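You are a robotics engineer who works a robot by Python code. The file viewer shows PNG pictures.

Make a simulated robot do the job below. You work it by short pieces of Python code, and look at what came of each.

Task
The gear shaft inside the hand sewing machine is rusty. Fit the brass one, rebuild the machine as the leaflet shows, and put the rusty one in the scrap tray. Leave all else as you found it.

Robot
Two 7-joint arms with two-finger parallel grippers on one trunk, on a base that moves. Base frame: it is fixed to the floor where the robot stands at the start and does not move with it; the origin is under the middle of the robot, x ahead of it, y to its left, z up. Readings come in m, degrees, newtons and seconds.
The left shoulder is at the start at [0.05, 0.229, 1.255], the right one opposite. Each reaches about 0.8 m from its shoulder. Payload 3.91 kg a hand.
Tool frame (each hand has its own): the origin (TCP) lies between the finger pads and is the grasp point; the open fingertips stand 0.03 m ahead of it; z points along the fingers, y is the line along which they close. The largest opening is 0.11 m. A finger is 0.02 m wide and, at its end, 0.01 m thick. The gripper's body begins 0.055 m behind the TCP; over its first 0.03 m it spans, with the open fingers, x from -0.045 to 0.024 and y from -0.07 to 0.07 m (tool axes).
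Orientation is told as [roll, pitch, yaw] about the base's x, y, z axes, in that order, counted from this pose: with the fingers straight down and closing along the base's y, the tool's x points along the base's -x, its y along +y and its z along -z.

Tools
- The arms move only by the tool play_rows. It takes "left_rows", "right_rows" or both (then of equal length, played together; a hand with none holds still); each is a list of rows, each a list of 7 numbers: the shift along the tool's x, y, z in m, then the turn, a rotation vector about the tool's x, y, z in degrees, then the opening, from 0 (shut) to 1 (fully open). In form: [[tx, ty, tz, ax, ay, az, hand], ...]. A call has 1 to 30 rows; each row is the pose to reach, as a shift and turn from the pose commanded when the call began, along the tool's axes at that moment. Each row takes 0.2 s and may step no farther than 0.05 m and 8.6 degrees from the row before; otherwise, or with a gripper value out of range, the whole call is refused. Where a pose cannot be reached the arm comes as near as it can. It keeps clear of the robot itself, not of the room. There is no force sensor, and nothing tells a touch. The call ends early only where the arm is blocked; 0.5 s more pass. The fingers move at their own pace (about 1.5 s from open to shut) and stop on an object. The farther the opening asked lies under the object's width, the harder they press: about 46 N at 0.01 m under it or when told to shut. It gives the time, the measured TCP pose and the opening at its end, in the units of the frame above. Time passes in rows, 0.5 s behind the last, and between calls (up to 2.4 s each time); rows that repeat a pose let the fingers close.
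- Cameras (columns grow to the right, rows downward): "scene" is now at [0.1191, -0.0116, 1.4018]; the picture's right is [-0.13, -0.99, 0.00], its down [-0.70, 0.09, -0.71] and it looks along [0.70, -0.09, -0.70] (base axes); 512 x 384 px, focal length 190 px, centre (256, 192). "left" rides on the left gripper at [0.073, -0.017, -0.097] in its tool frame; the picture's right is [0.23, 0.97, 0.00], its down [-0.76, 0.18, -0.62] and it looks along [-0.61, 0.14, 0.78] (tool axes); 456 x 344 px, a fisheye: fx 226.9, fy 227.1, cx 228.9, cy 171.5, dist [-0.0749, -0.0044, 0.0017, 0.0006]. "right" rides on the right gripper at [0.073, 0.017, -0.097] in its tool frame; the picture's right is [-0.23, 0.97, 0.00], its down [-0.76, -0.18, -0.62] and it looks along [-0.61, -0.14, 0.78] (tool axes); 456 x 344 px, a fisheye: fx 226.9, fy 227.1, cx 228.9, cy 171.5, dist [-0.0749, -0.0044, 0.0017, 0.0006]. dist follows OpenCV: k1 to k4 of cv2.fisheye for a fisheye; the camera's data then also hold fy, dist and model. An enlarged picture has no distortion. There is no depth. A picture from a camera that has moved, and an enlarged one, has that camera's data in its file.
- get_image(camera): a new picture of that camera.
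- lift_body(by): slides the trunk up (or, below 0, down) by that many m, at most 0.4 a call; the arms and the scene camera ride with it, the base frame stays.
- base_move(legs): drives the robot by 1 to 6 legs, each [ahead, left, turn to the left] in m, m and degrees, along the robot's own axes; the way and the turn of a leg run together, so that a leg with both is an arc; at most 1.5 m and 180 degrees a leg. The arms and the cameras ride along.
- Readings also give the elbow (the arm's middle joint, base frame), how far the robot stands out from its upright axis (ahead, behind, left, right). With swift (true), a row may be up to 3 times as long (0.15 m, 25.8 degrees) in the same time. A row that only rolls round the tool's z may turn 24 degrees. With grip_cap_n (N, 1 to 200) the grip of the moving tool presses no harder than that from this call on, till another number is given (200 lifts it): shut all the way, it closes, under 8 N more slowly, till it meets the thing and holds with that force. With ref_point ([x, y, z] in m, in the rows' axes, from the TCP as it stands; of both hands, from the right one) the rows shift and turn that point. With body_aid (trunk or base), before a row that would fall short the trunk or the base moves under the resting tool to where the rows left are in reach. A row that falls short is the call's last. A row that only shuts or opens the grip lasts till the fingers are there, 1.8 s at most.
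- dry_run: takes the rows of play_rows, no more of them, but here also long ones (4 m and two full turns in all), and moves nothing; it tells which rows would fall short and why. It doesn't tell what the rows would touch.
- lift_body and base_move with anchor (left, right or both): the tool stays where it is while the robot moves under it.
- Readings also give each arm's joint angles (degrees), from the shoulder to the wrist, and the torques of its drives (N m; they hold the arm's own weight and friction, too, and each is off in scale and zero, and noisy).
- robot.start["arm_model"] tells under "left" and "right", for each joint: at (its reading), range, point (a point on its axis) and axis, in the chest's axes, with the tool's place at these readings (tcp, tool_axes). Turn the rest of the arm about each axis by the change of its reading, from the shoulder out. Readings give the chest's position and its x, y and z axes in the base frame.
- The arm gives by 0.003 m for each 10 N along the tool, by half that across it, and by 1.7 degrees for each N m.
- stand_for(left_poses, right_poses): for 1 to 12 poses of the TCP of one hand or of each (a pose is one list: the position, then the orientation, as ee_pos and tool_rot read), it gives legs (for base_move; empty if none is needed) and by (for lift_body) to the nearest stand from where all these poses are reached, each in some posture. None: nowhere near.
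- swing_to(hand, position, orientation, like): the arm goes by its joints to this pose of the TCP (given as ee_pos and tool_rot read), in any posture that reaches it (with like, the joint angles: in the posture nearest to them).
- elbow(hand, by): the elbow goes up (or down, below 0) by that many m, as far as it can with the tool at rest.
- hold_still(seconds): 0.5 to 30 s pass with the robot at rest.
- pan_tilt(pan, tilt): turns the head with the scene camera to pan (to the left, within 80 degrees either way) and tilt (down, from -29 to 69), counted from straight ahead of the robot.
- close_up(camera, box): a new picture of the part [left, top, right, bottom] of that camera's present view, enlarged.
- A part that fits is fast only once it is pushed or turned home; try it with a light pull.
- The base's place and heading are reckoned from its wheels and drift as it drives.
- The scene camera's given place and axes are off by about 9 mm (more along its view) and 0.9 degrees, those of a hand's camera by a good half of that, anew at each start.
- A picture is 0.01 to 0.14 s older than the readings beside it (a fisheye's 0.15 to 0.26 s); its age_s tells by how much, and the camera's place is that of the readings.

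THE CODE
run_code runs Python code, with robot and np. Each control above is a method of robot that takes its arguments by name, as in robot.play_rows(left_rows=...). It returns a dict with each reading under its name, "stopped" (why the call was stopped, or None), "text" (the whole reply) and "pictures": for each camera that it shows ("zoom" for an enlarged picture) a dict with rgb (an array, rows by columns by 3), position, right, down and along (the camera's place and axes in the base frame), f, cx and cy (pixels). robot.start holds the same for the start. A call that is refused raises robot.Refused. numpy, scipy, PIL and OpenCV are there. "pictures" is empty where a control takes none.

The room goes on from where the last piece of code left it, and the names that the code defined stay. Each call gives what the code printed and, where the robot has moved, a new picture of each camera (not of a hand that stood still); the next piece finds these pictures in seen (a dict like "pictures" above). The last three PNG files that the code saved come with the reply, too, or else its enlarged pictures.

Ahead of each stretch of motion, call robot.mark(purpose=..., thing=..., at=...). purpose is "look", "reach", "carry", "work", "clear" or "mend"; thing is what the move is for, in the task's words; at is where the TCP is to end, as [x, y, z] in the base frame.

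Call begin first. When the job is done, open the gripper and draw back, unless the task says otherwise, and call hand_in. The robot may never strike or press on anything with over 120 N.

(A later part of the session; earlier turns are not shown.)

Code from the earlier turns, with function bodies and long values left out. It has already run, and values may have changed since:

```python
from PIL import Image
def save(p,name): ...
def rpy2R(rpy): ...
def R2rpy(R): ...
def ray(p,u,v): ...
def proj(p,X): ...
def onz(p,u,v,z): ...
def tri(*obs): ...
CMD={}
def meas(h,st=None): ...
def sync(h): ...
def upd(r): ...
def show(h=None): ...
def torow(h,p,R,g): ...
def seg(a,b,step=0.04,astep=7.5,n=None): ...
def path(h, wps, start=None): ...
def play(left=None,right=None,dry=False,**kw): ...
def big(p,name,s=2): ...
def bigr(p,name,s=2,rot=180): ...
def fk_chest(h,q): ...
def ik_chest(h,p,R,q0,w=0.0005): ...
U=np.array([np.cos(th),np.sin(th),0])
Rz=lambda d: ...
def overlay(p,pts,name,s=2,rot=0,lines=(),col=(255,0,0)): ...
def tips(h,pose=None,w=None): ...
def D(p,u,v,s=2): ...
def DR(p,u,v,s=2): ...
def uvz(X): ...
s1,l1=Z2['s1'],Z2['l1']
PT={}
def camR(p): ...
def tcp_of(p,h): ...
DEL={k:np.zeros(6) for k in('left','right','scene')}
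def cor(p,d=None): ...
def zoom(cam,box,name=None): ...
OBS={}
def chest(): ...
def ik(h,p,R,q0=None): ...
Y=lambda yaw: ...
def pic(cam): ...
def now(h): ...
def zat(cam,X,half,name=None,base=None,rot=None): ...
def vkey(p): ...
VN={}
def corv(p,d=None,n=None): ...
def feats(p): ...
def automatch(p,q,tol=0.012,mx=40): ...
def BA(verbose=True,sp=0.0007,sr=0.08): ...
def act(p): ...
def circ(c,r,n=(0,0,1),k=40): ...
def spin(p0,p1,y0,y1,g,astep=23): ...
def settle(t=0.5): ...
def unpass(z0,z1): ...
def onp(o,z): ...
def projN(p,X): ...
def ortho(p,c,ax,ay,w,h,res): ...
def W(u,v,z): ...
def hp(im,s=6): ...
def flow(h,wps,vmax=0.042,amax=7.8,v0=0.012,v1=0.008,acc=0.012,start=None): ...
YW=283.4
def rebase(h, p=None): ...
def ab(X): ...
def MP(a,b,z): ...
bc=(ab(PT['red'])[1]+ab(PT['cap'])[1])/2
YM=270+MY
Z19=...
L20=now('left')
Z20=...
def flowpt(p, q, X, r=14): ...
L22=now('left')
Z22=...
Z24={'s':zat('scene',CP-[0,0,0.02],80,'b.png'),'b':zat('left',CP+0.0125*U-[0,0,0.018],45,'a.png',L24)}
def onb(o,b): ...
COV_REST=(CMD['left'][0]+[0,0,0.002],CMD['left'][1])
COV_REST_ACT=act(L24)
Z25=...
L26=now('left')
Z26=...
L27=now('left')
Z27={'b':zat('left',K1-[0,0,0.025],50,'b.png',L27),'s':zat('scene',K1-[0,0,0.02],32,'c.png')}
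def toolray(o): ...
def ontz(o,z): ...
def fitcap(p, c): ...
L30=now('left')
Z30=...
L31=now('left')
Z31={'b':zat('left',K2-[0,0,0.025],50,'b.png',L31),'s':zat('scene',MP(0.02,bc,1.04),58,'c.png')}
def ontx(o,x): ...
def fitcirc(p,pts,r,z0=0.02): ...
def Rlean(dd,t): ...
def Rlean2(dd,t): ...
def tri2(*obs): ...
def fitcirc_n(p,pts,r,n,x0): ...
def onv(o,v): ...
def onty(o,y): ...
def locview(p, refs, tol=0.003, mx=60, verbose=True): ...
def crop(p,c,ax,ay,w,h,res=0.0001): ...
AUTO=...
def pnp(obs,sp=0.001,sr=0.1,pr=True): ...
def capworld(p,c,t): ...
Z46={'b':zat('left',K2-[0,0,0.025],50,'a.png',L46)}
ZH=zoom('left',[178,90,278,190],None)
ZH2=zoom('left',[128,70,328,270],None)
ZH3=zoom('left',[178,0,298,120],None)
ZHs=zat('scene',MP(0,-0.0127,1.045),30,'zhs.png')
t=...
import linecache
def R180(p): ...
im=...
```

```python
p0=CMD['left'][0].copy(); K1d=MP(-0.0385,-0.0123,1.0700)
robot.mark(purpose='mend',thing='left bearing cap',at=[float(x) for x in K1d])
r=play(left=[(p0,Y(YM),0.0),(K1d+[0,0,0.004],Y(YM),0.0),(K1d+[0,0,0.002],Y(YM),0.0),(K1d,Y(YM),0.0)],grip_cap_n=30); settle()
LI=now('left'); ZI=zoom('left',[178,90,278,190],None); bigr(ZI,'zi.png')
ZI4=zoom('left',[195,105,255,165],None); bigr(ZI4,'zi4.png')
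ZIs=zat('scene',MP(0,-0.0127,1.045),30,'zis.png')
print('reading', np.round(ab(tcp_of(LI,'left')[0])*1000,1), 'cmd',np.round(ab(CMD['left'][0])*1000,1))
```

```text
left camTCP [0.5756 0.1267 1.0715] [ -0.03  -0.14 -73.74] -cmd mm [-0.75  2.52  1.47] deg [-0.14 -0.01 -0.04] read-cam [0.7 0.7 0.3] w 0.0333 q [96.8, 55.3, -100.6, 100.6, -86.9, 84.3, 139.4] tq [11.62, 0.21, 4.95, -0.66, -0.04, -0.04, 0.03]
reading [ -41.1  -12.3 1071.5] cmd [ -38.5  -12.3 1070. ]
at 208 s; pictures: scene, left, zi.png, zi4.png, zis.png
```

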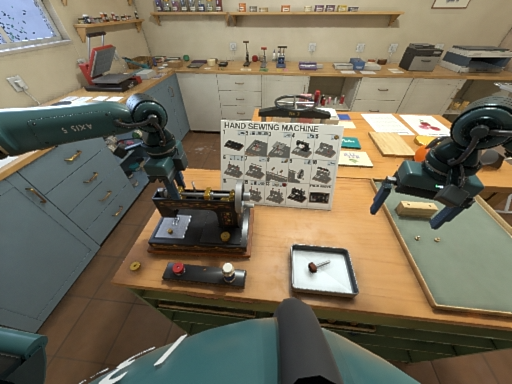

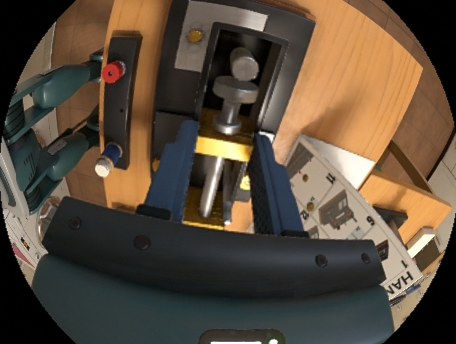

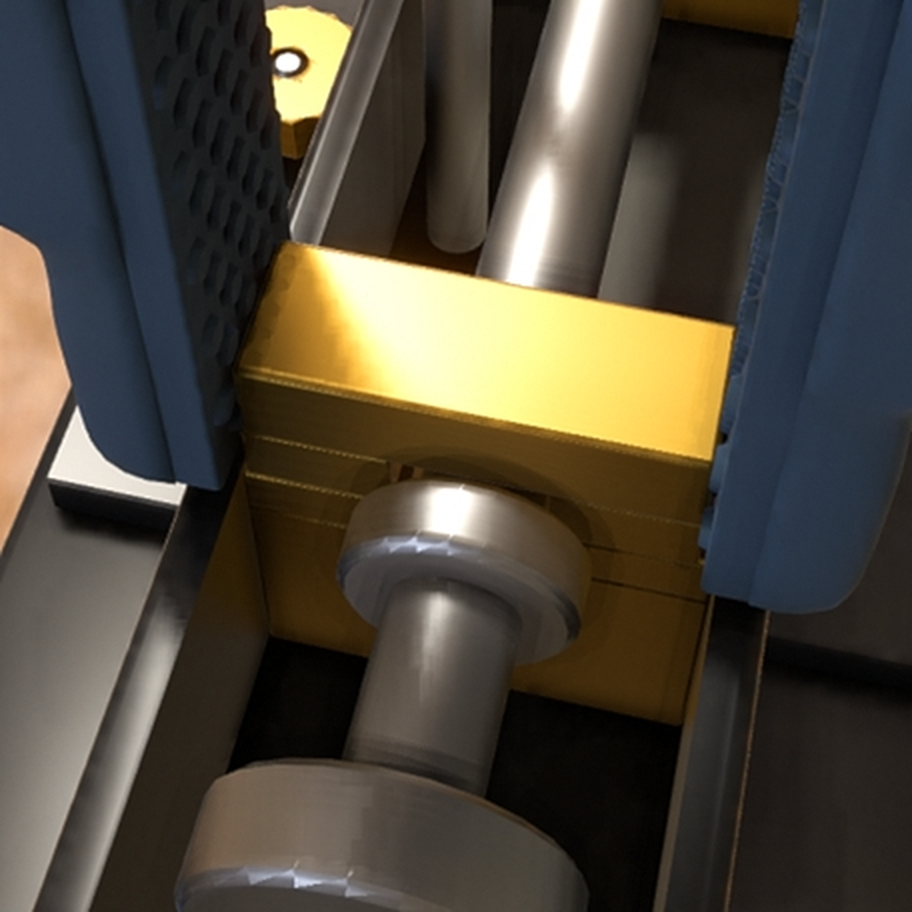

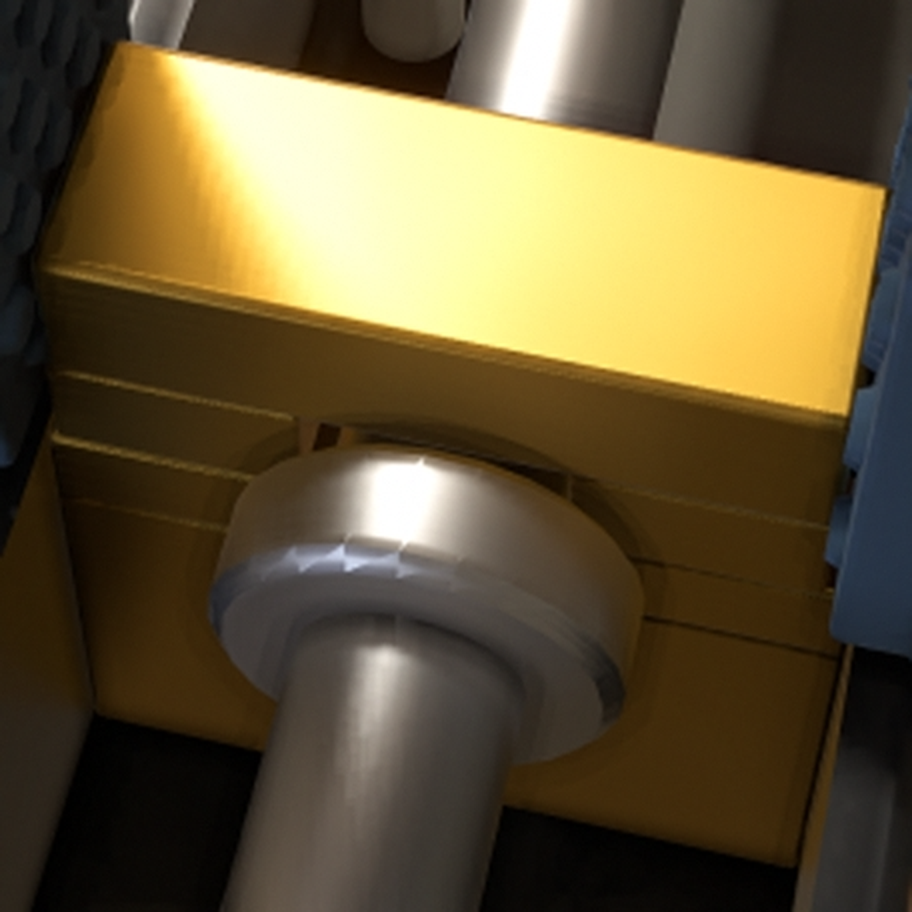

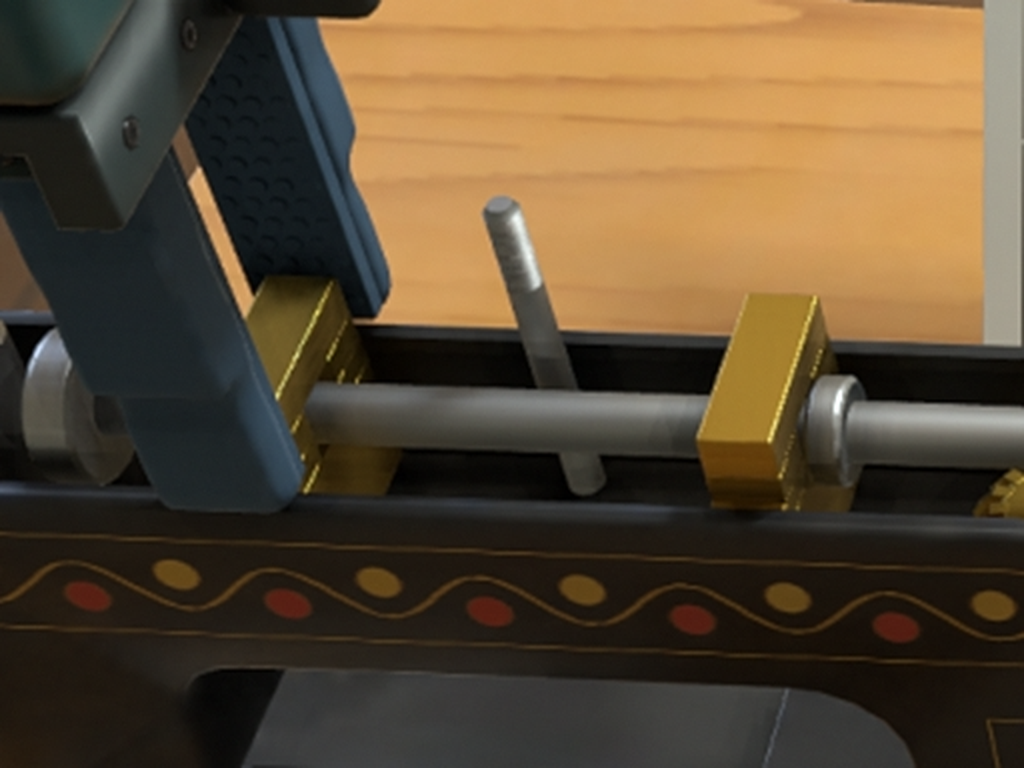

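```python
ZJs=zat('scene',W(0.047,-0.26,0.885),50,'zjs.png')
print(uvz(COV_REST[0]),uvz(COV_REST_ACT[0]),R2rpy(COV_REST_ACT[1]))
print(Z24.keys(),Z22.keys(),Z20.keys())
bigr(Z24['b'],'z24b.png')
print(uvz(onp(DR(Z24['b'],430,452),0.879)), ontz(DR(Z24['b'],430,452),0.017))
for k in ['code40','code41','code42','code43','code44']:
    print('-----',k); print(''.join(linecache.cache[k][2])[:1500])
```

```text
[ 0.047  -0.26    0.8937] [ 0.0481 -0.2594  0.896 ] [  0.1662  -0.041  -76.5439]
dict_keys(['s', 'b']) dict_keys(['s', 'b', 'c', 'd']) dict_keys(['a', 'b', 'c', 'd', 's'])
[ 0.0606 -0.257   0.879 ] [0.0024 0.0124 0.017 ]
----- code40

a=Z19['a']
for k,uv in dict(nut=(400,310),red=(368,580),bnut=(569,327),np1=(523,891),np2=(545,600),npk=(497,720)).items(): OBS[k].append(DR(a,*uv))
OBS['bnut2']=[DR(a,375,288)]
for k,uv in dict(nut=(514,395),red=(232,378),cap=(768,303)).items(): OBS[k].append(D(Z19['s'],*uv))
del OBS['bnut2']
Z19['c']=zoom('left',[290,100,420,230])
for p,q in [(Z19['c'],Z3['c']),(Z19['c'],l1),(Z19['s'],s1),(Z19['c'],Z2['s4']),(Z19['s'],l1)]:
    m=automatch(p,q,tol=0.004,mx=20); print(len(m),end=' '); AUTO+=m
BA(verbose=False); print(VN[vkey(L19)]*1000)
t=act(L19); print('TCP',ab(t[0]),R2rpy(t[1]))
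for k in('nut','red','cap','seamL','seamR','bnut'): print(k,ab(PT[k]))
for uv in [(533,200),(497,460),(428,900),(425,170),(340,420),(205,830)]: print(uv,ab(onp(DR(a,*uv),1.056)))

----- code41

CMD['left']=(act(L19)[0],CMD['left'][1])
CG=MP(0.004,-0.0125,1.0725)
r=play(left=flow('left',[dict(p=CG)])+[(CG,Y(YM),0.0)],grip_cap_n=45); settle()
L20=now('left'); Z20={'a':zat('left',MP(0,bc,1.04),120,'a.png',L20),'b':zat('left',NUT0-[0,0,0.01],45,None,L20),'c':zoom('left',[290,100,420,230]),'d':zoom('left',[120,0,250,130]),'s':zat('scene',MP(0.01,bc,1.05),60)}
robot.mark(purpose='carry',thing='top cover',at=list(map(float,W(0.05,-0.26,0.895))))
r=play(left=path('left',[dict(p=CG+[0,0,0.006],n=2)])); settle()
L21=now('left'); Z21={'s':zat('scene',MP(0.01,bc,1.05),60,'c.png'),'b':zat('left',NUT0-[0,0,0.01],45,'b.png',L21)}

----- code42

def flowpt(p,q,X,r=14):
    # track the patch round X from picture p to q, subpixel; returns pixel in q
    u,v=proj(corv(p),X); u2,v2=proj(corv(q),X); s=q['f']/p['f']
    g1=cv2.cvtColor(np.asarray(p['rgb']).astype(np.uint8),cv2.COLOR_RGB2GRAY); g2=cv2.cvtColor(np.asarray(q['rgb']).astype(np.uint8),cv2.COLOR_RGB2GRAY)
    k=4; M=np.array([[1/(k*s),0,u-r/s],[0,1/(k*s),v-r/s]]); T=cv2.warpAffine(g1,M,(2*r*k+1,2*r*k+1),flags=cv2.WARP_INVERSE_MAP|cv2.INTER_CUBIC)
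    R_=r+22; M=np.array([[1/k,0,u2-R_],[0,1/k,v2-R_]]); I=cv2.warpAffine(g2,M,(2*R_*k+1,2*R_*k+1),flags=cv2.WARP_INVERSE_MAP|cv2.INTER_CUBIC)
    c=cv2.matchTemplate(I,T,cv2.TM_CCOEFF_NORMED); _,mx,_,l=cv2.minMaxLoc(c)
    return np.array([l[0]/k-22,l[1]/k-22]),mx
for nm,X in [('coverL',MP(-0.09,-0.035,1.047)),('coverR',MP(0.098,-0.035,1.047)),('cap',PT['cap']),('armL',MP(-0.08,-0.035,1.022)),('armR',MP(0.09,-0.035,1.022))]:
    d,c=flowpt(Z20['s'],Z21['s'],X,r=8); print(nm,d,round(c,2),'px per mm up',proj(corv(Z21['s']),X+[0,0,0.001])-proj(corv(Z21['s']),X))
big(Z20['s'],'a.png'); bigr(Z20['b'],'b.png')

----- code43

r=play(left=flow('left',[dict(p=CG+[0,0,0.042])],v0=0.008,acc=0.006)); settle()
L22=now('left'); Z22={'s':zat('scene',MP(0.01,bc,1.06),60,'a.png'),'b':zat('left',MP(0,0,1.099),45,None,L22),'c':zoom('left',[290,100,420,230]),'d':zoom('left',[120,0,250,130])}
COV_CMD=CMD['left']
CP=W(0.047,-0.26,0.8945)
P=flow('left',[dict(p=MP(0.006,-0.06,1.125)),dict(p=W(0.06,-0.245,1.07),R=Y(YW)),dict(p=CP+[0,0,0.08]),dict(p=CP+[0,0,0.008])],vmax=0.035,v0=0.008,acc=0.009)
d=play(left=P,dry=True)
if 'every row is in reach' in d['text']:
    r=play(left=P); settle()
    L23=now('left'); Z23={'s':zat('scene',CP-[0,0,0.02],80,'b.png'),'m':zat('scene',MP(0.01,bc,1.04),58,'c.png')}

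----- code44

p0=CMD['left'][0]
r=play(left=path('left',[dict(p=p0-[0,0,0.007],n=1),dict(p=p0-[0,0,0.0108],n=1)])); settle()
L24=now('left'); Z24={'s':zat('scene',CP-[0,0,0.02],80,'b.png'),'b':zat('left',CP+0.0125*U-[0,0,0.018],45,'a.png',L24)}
at 208 s; pictures: zjs.png, z24b.png
```

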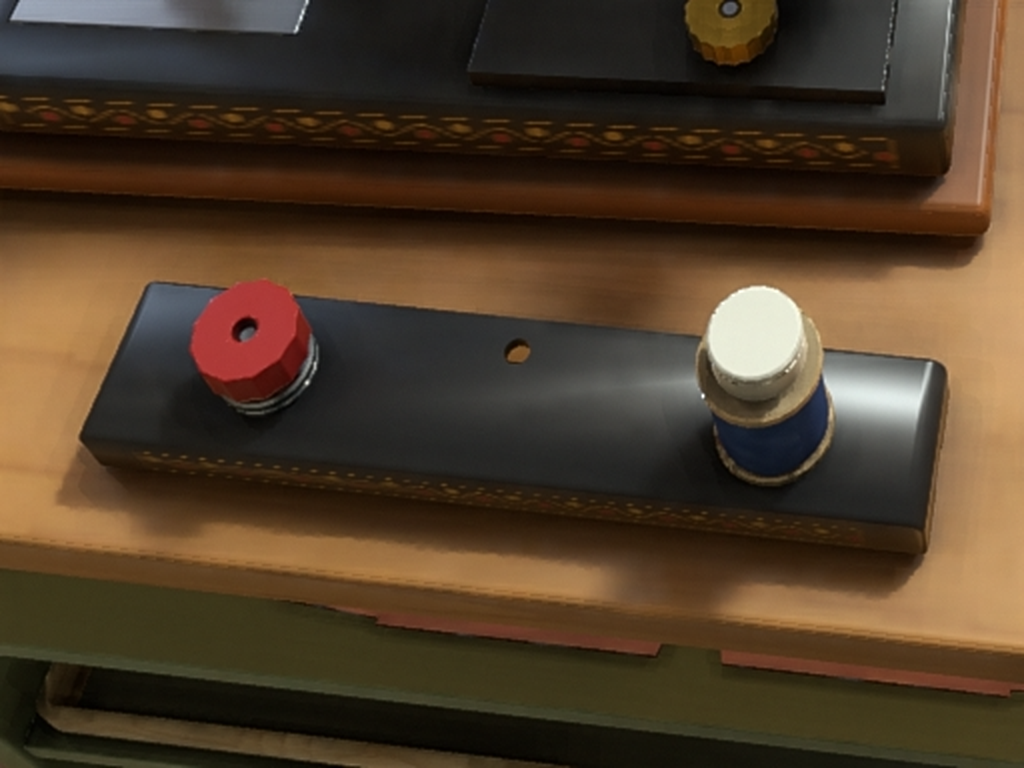

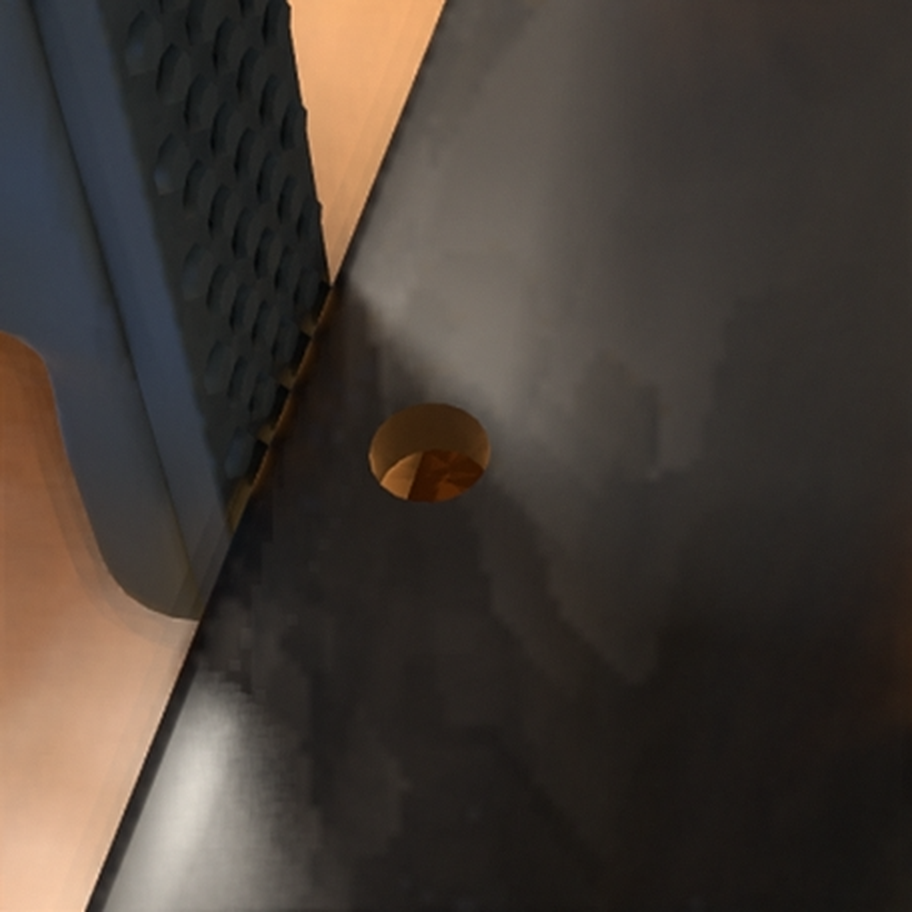

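```python
print(uvz(onp(D(ZJs,517,350),0.879)))
p0=CMD['left'][0].copy(); p1=p0+[0,0,0.0012]
CGp=W(0.0478,-0.2600,0.896)
P=flow('left',[dict(p=p1+[0,0,0.03]),dict(p=MP(-0.03,-0.075,1.11),g=0.48),dict(p=W(0.058,-0.235,1.05),R=Y(YW),g=0.54),dict(p=CGp+[0,0,0.07]),dict(p=CGp)],v0=0.009,v1=0.004,acc=0.011,start=(p1,Y(YM),0.44))
d=play(left=P,dry=True)
if 'every row is in reach' in d['text']:
    robot.mark(purpose='clear',thing='left bearing cap',at=[float(x) for x in p1+[0,0,0.03]])
    r=play(left=[(p1,Y(YM),0.0),(p1,Y(YM),0.44)])
    ZJ=zoom('left',[178,90,278,190],None); bigr(ZJ,'zj.png')
    robot.mark(purpose='reach',thing='top cover',at=[float(x) for x in CGp])
    r=play(left=P); settle()
    LK=now('left'); ZK=zat('left',CGp+0.0125*U-[0,0,0.018],45,'zk.png',LK); ZKs=zat('scene',MP(0.02,bc,1.04),58,'zks.png')
    print(uvz(act(LK)[0]))
```

```text
[ 0.0612 -0.2551  0.879 ]
every row is in reach
left camTCP [0.449  0.0125 0.8965] [ -0.    -0.11 -76.72] -cmd mm [-2.73  2.38  0.54] deg [-0.11 -0.02 -0.12] read-cam [ 2.1 -1.  -0.8] w 0.0592 q [77.9, 49.9, -115.0, 122.7, -116.9, 66.5, 171.9] tq [10.22, 1.85, 4.0, 2.09, -0.01, 0.1, 0.03]
[ 0.0457 -0.2571  0.8965]
at 212 s; pictures: scene, left, zj.png, zk.png, zks.png
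```

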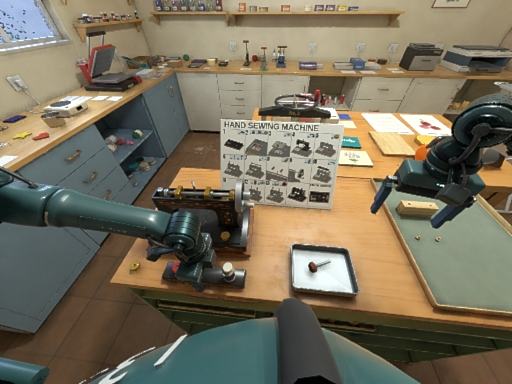

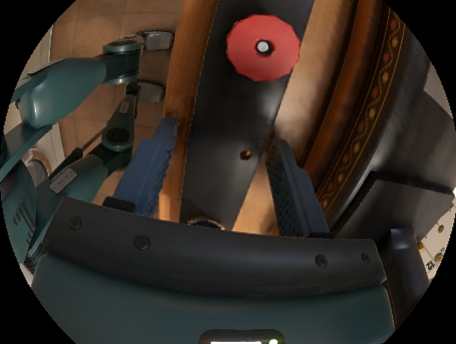

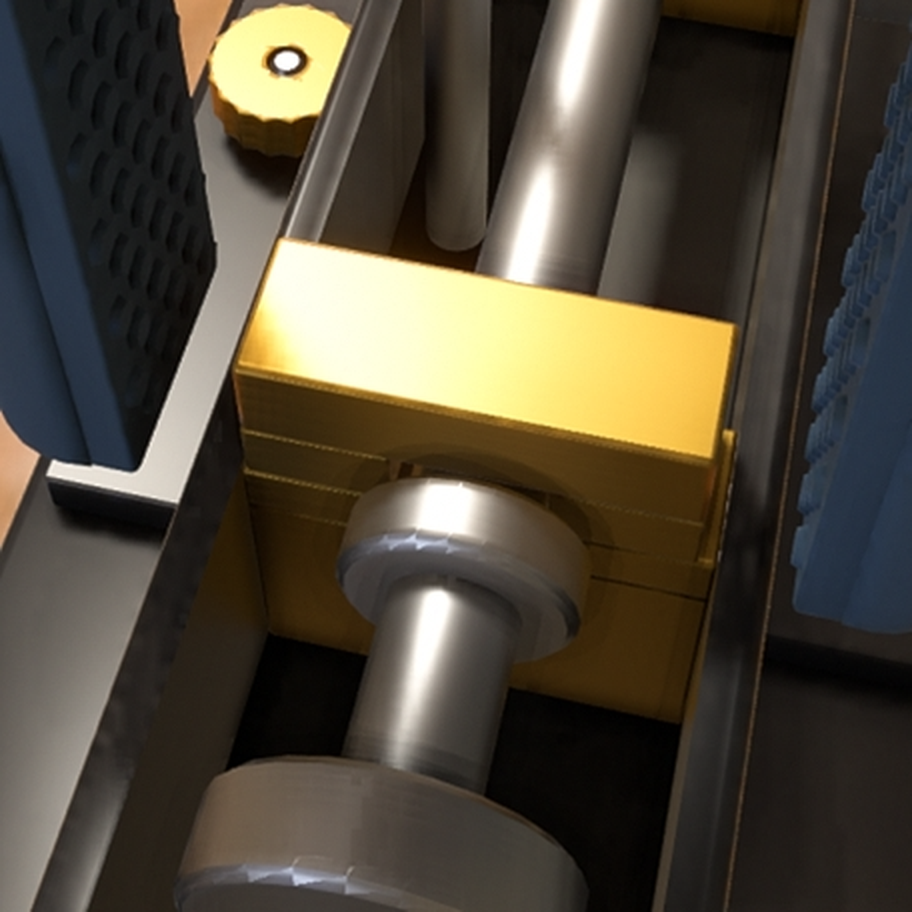

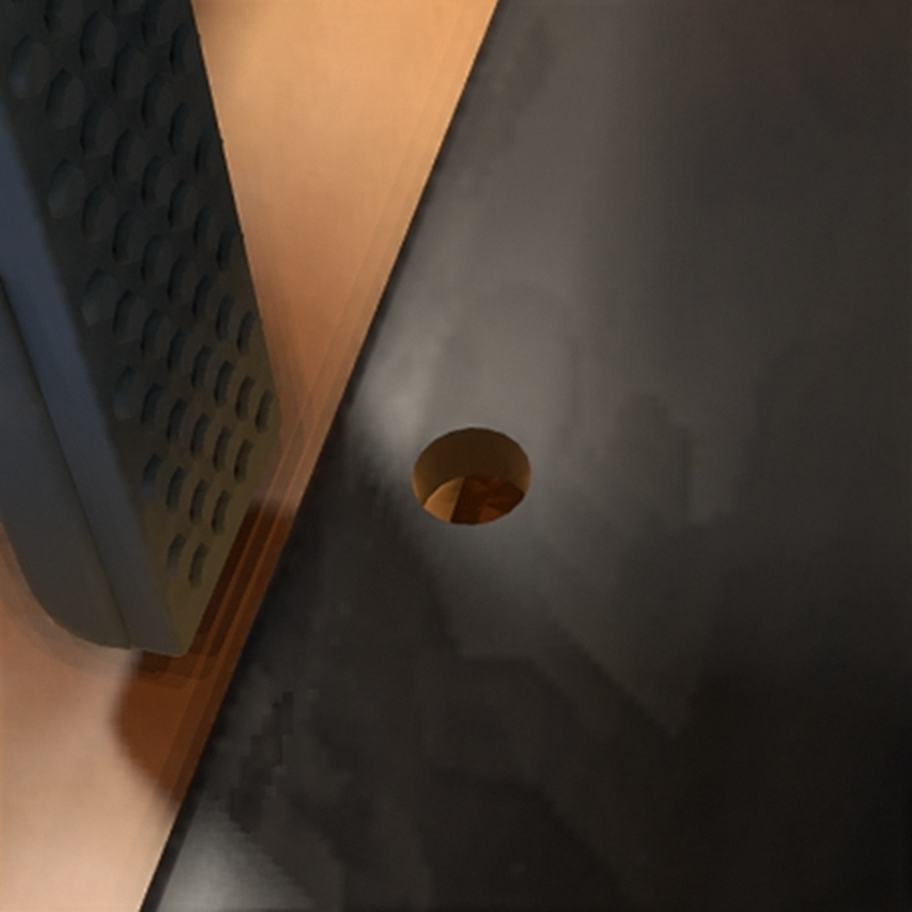

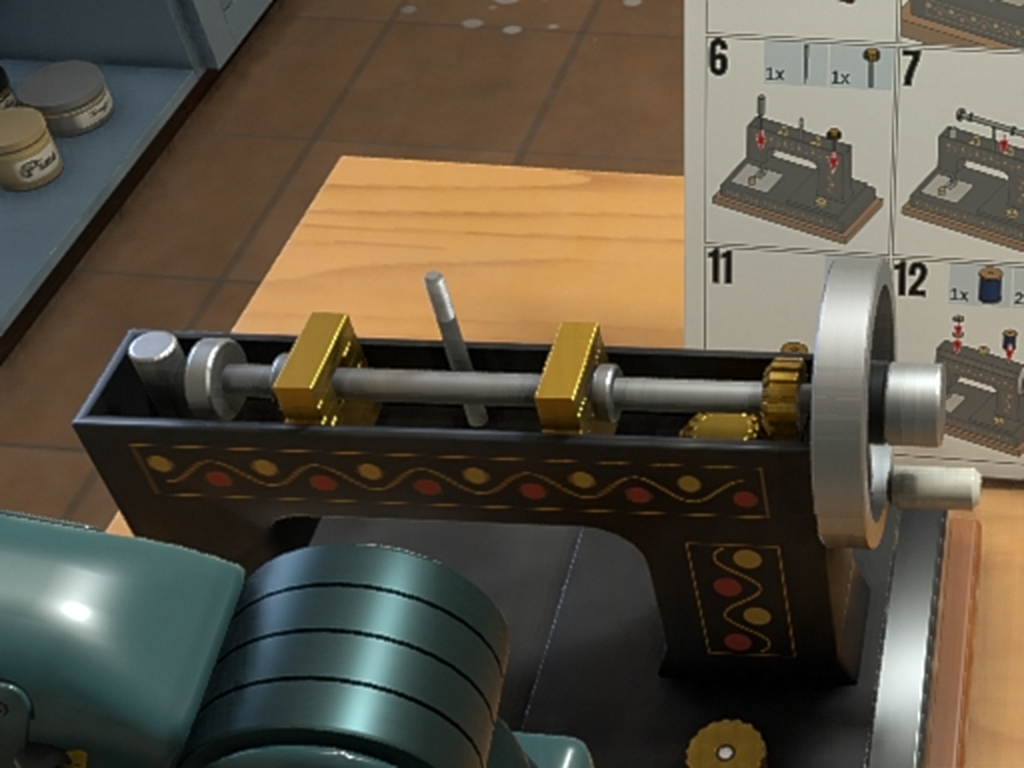

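```python
h_new=ontz(DR(ZK,471,475),0.017); h_ref=ontz(DR(Z24['b'],430,452),0.017); print(h_new*1000,h_ref*1000)
robot.mark(purpose='reach',thing='top cover',at=[float(x) for x in CGp])
r=play(left=[(CGp,Y(YW),0.0)],grip_cap_n=45)
LL=now('left'); ZL=zoom('left',[198,108,288,198]); bigr(ZL,'zl.png'); ZL2=zoom('left',[168,0,318,150]); bigr(ZL2,'zl2.png')
```

```text
[ 0.3946 13.0551 17.    ] [ 2.4179 12.4173 17.    ]
left camTCP [0.4491 0.0126 0.8966] [  0.    -0.11 -76.72] -cmd mm [-2.62  2.48  0.64] deg [-0.11 -0.03 -0.12] read-cam [ 2.2 -1.1 -0.8] w 0.0436 q [77.9, 49.9, -114.9, 122.7, -116.9, 66.5, 171.8] tq [9.91, 1.32, 3.85, 1.67, 0.07, 0.09, -0.01]
at 213 s; pictures: scene, left, zl.png, zl2.png
```

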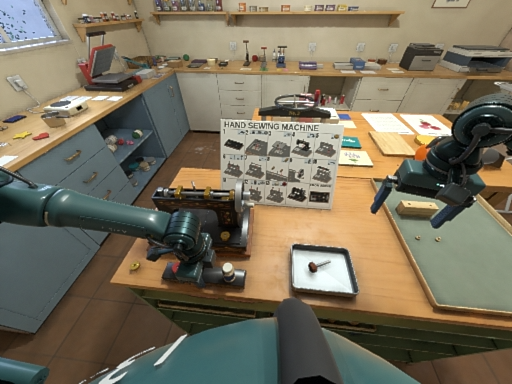

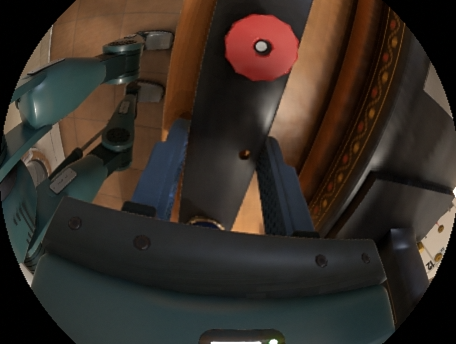

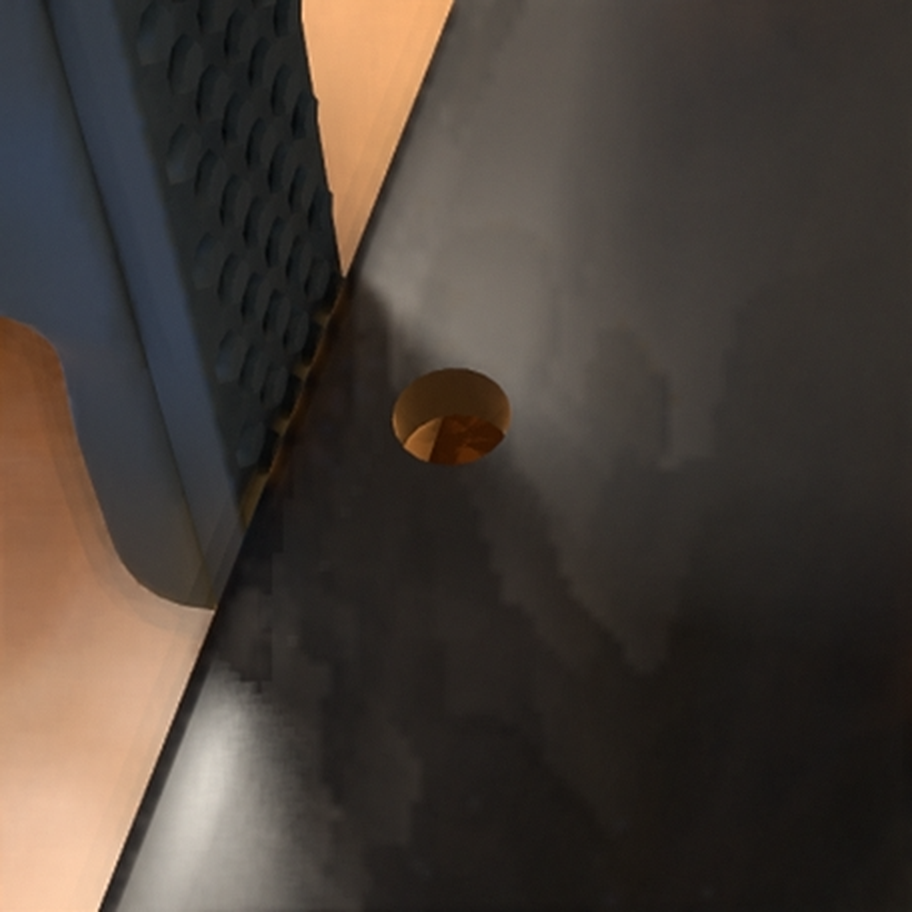

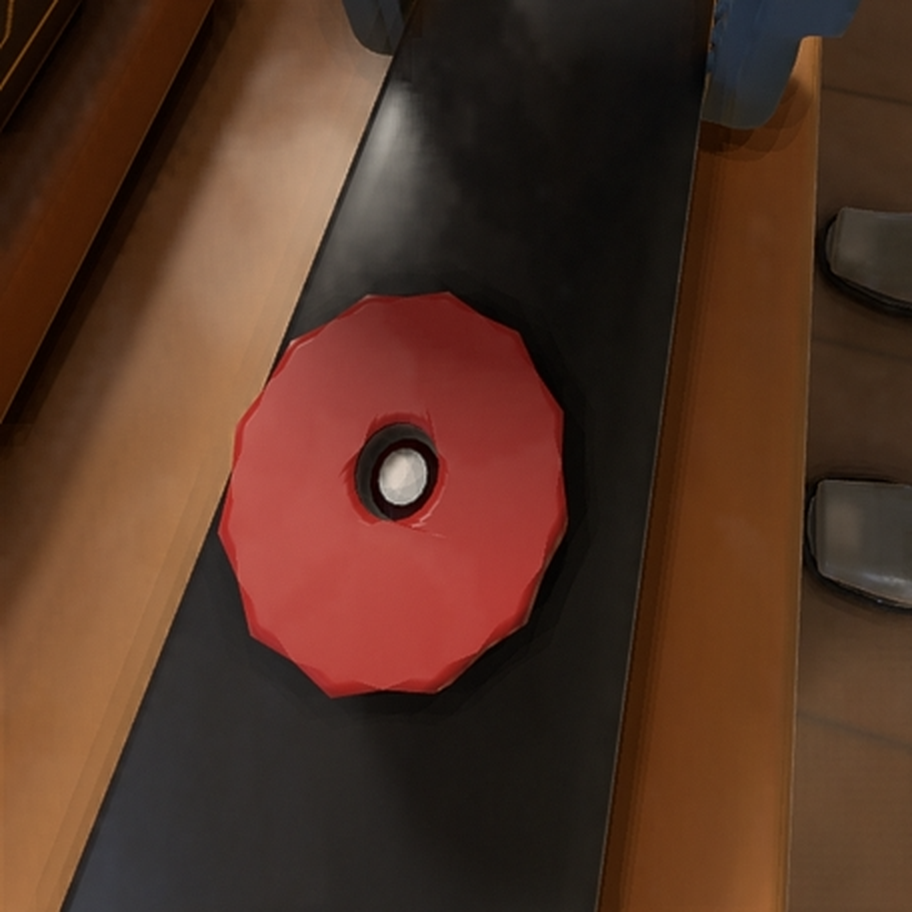

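```python
print(ontz(DR(ZL,451,415),0.017)*1000)
CS=MP(0.0010,-0.0130,1.074)
P=flow('left',[dict(p=CGp+[0,0,0.08]),dict(p=W(0.055,-0.245,1.07),R=Y(YW+1)),dict(p=MP(0.0,-0.07,1.128),R=Y(YM)),dict(p=CS+[0,0,0.054]),dict(p=CS+[0,0,0.042])],vmax=0.033,v0=0.005,v1=0.004,acc=0.008)
d=play(left=P,dry=True); print(len(P))
if 'every row is in reach' in d['text']:
    robot.mark(purpose='carry',thing='top cover',at=[float(x) for x in CS])
    r=play(left=P); settle()
    LM=now('left'); ZM=zoom('left',[198,108,288,198]); bigr(ZM,'zm.png'); ZMs=zat('scene',MP(0.01,bc,1.06),60,'zms.png')
    ZM2=zoom('left',[290,100,420,230]); ZM3=zoom('left',[120,0,250,130]); big(Z22['s'],'z22s.png')
    print('reading', np.round(ab(tcp_of(LM,'left')[0])*1000,1),'L22',np.round(ab(tcp_of(L22,'left')[0])*1000,1),'L20',np.round(ab(tcp_of(L20,'left')[0])*1000,1))
```

```text
[ 0.4217 12.3537 17.    ]
every row is in reach
15
left camTCP [0.5868 0.0862 1.115 ] [  0.08  -0.15 -73.84] -cmd mm [ 0.12  0.1  -0.98] deg [-0.12 -0.12 -0.14] read-cam [0.2 0.8 0.4] w 0.0436 q [102.4, 49.7, -98.9, 100.4, -82.1, 89.0, 144.6] tq [14.35, 0.01, 6.38, -1.18, 0.02, 0.07, 0.02]
reading [   0.9  -12.9 1115. ] L22 [   2.7  -12.4 1115.6] L20 [   3.5  -12.5 1074.6]
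at 217 s; pictures: scene, left, zm.png, zms.png, z22s.png
```

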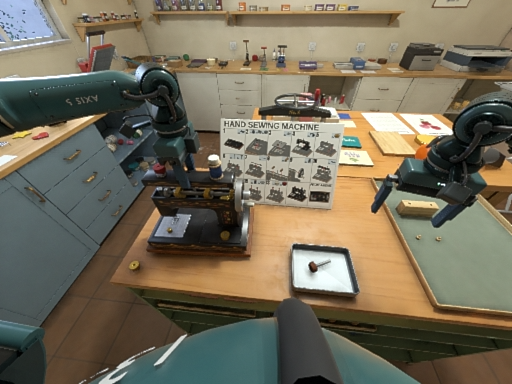

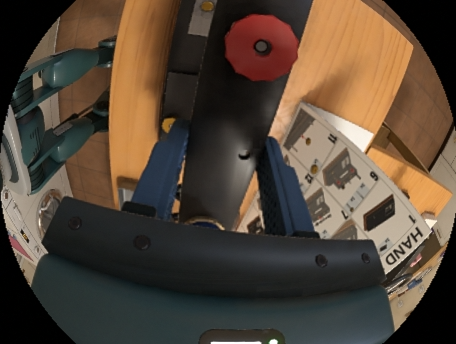

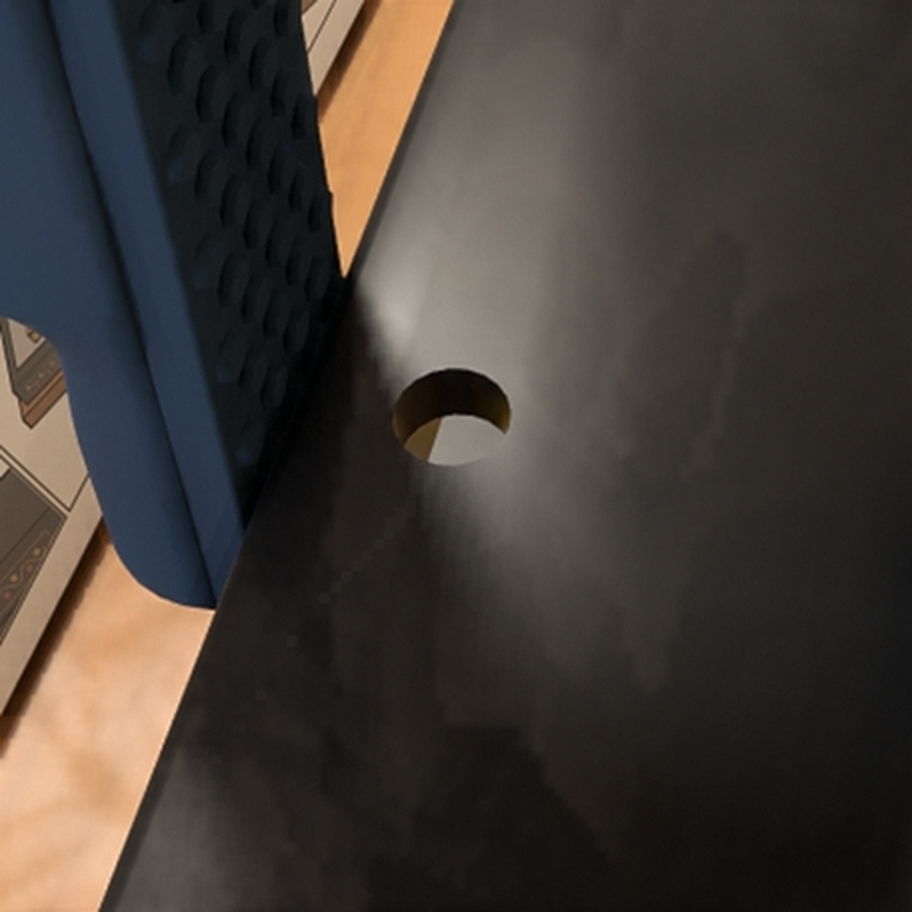

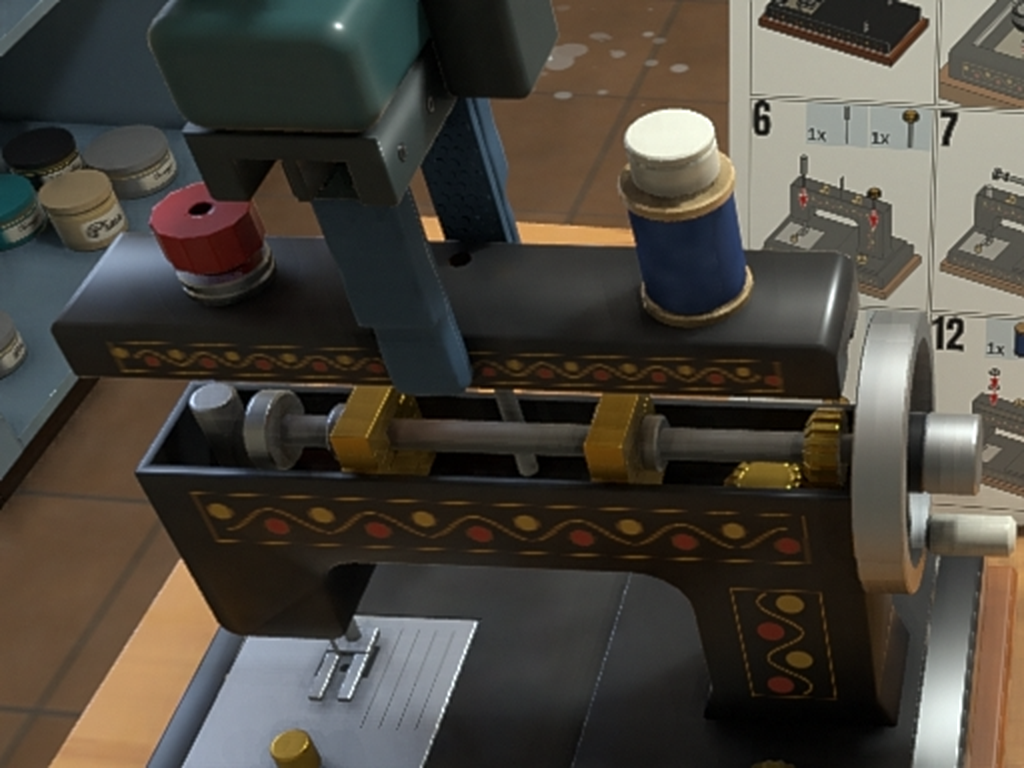

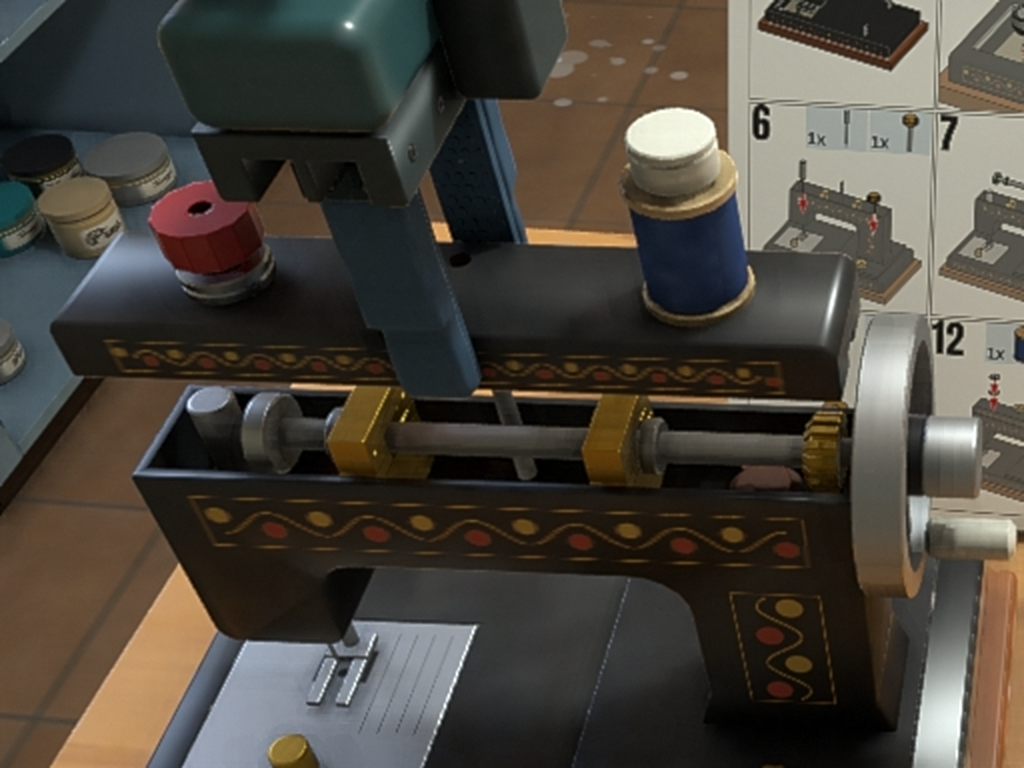

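```python
im=np.vstack([np.hstack([R180(ZM2),R180(Z22['c']),R180(Z20['c'])]),np.hstack([R180(ZM3),R180(Z22['d']),R180(Z20['d'])])]); Image.fromarray(im).save('cmp.png')
```

```text
at 217 s; pictures: cmp.png
```

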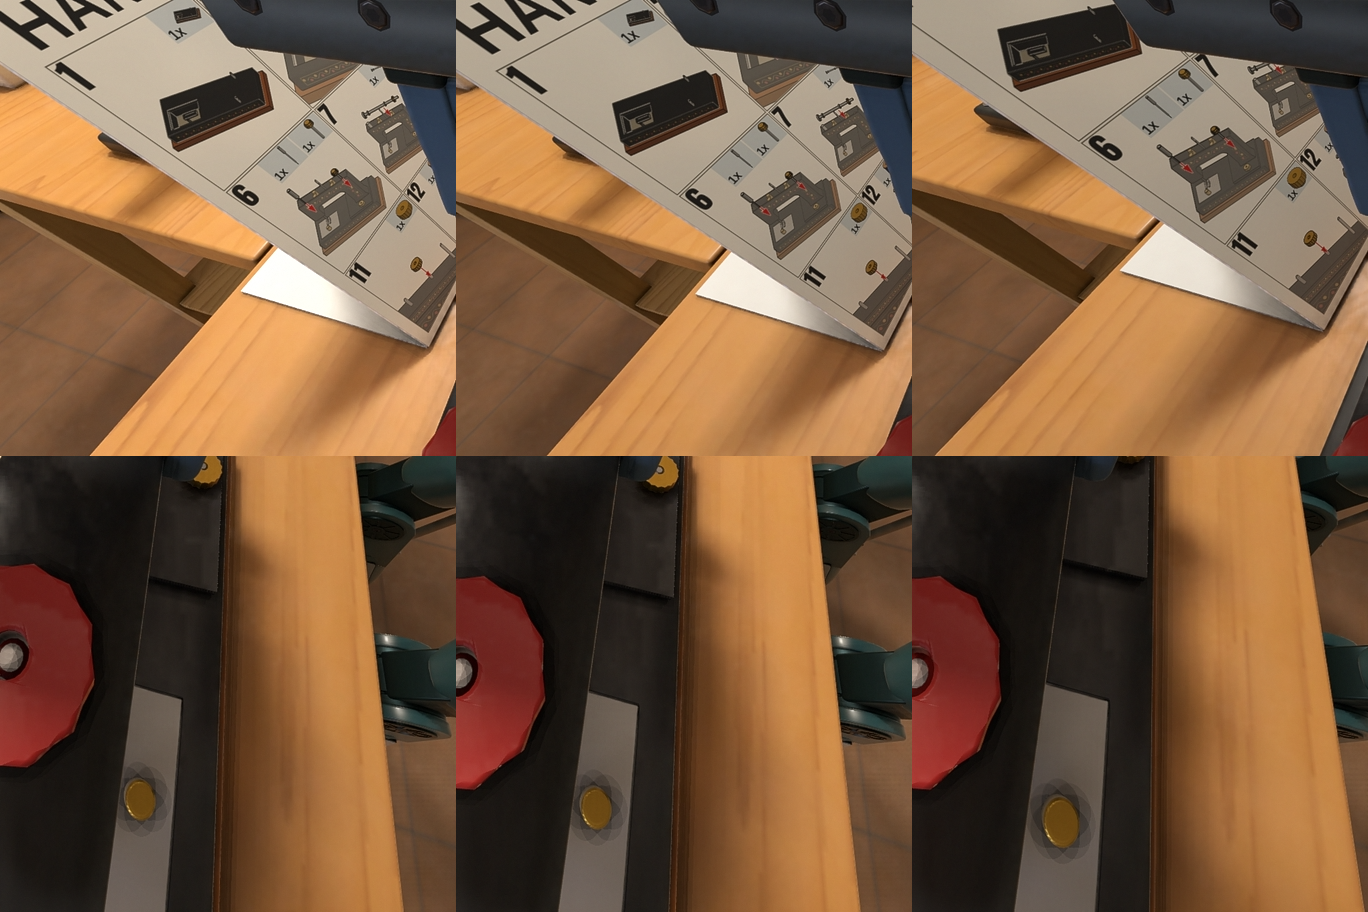

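```python
ZMs2=zat('scene',MP(0.0,-0.005,1.075),22,'zms2.png')
bigr(ZM3,'zm3.png')
for p,q in [(ZM2,Z20['c']),(ZM2,Z19['c']),(ZM2,Z25['c']),(ZMs,Z25['c']),(ZMs,s1),(ZMs,Z20['c']),(Z22['c'],Z20['c'])]:
    m=automatch(p,q,tol=0.004,mx=20); print(len(m),end=' '); AUTO+=m
```

```text
20 20 20 20 20 20 20
at 217 s; pictures: zms2.png, zm3.png
```

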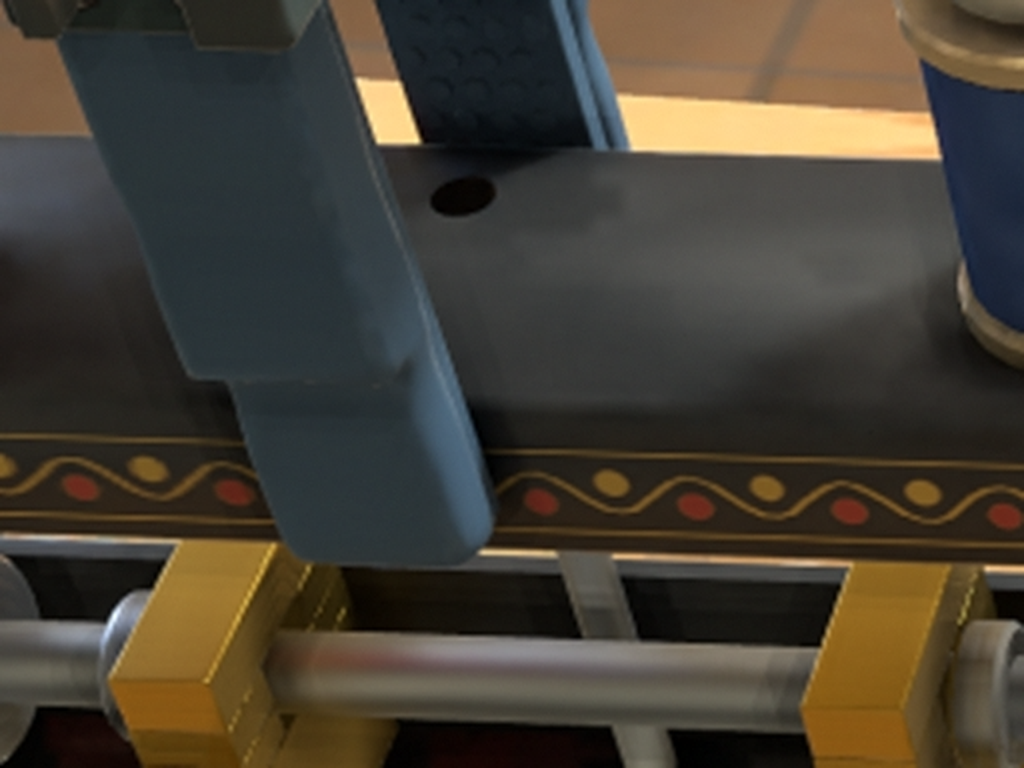

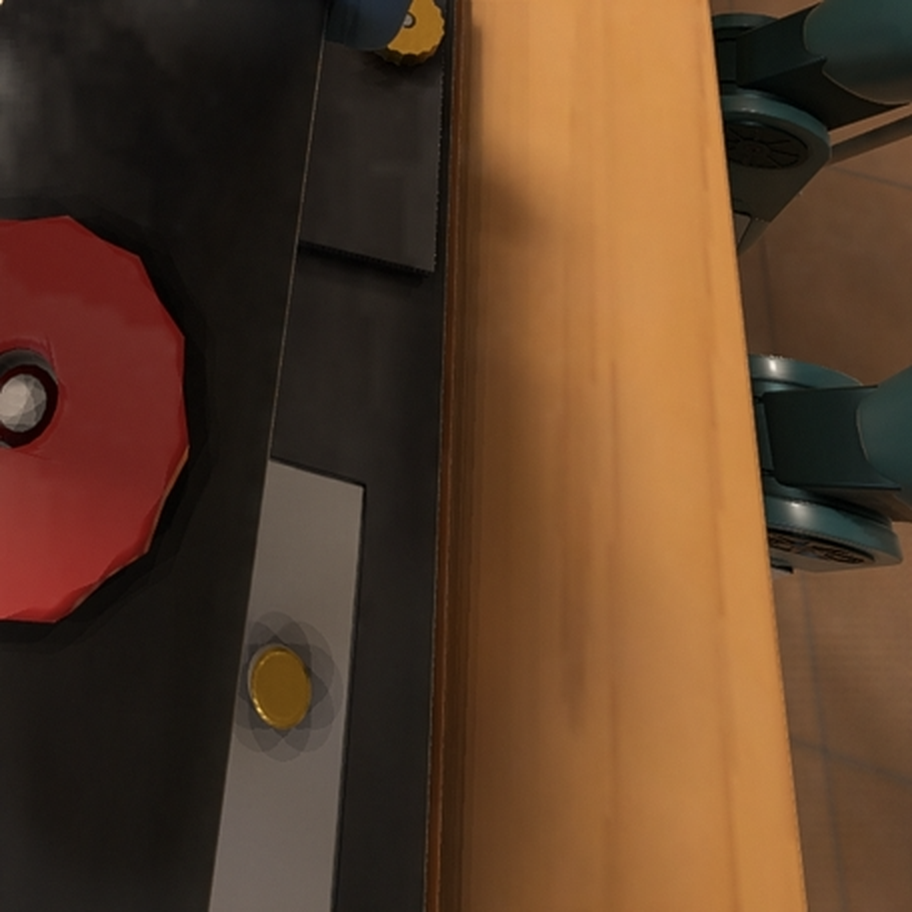

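```python
import copy
BK=(copy.deepcopy(DEL),copy.deepcopy(VN),copy.deepcopy(PT))
OBS['holeM']=[DR(ZM,451,416),D(ZMs2,462,196)]
OBS['npk']+=[DR(ZM3,281,687),D(ZMs,291,743)]
OBS['np2']+=[DR(ZM3,364,486)]
OBS['bnut']+=[DR(ZM3,407,20)]
OBS['np3']+=[D(ZMs,477,620)]
OBS['nbar']+=[D(ZMs,213,396)]
OBS['trFL']+=[D(ZMs,137,469)]
OBS['c2FL']+=[D(ZMs2,805,708)]; OBS['c2FR']+=[D(ZMs2,904,712)]
BA(verbose=False)
for k in ['holeM','nut','npk','np2','bnut','np3','nbar','trFL','c2FL','c2FR']: print(k,np.round(ab(PT[k])*1000,1),np.round(tri(*[(corv(p),u,v) for p,u,v in OBS[k]])[1][-2:],1).tolist())
for nm,p in [('LM',LM),('L20',L20),('L22',L22)]:
    t=act(p); print(nm,np.round(ab(t[0])*1000,1),np.round(R2rpy(t[1]),2))
t=act(LM); print('hole in tool',t[1].T@(PT['holeM']-t[0])*1000)
bigr(Z20['b'],'z20b.png')
```

```text
left mm [ 1.79 -1.65  3.68] deg [-0.38  0.3   0.1 ] sd [0. 0. 0.] [0. 0. 0.]
right mm [ 5.73 -1.64  6.35] deg [-0.61  0.35 -0.41] sd [0. 0. 0.] [0. 0. 0.]
scene mm [-0.14  1.22  9.33] deg [ 0.73 -0.15  0.36] sd [0. 0. 0.] [0. 0. 0.]
median px 0.06303575256175438 finger [-0.3216  0.8375] tipres [ 1.2 -0.4  0.5  0.6 -1.6  0.3 -1.7 -2.5 -1.6  0.5 -0.9  0.6 -0.4 -0.5
  1.   0.9  0.2  0.3 -0.8  0.4  0.1  0.9  0.8 -0.2  0.7  0.5  0.1 -0.4
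  0.7 -1.3  1.5  0.3  0.7  0.6  0.   0.6]
holeM [  -1.5   -0.8 1100.7] [[-0.2, -0.3], [0.1, -0.2]]
nut [  -0.6   -0.5 1073.3] [[0.1, -0.5], [-0.0, -0.4]]
npk [-90.5 -56.7 923.9] [[-0.3, -0.3], [-0.3, 0.7]]
np2 [-47.  -74.1 910. ] [[0.2, -0.3], [-0.5, 0.2]]
bnut [ 84.3 -72.5 931.3] [[-0.4, -0.2], [0.5, 0.3]]
np3 [-25.  -23.9 957. ] [[-1.7, 8.5], [-3.2, -1.2]]
nbar [ -90.6  -12.4 1051.4] [[0.1, -0.1], [-0.1, 0.0]]
trFL [-111.   -34.  1038.5] [[-0.4, -0.2], [-0.4, 0.5]]
c2FL [  34.   -29.4 1051.4] [[0.2, 0.6], [-1.5, -0.3]]
c2FR [  45.4  -29.6 1051.6] [[0.3, 0.2], [-0.6, -0.7]]
LM [   0.2  -12.7 1115.8] [  0.16  -0.18 -73.8 ]
L20 [   3.2  -12.5 1074.9] [  0.12  -0.02 -73.79]
L22 [   3.   -12.3 1115.7] [  0.08  -0.12 -73.76]
hole in tool [ 1.7302 11.8486 15.1411]
at 217 s; pictures: z20b.png
```

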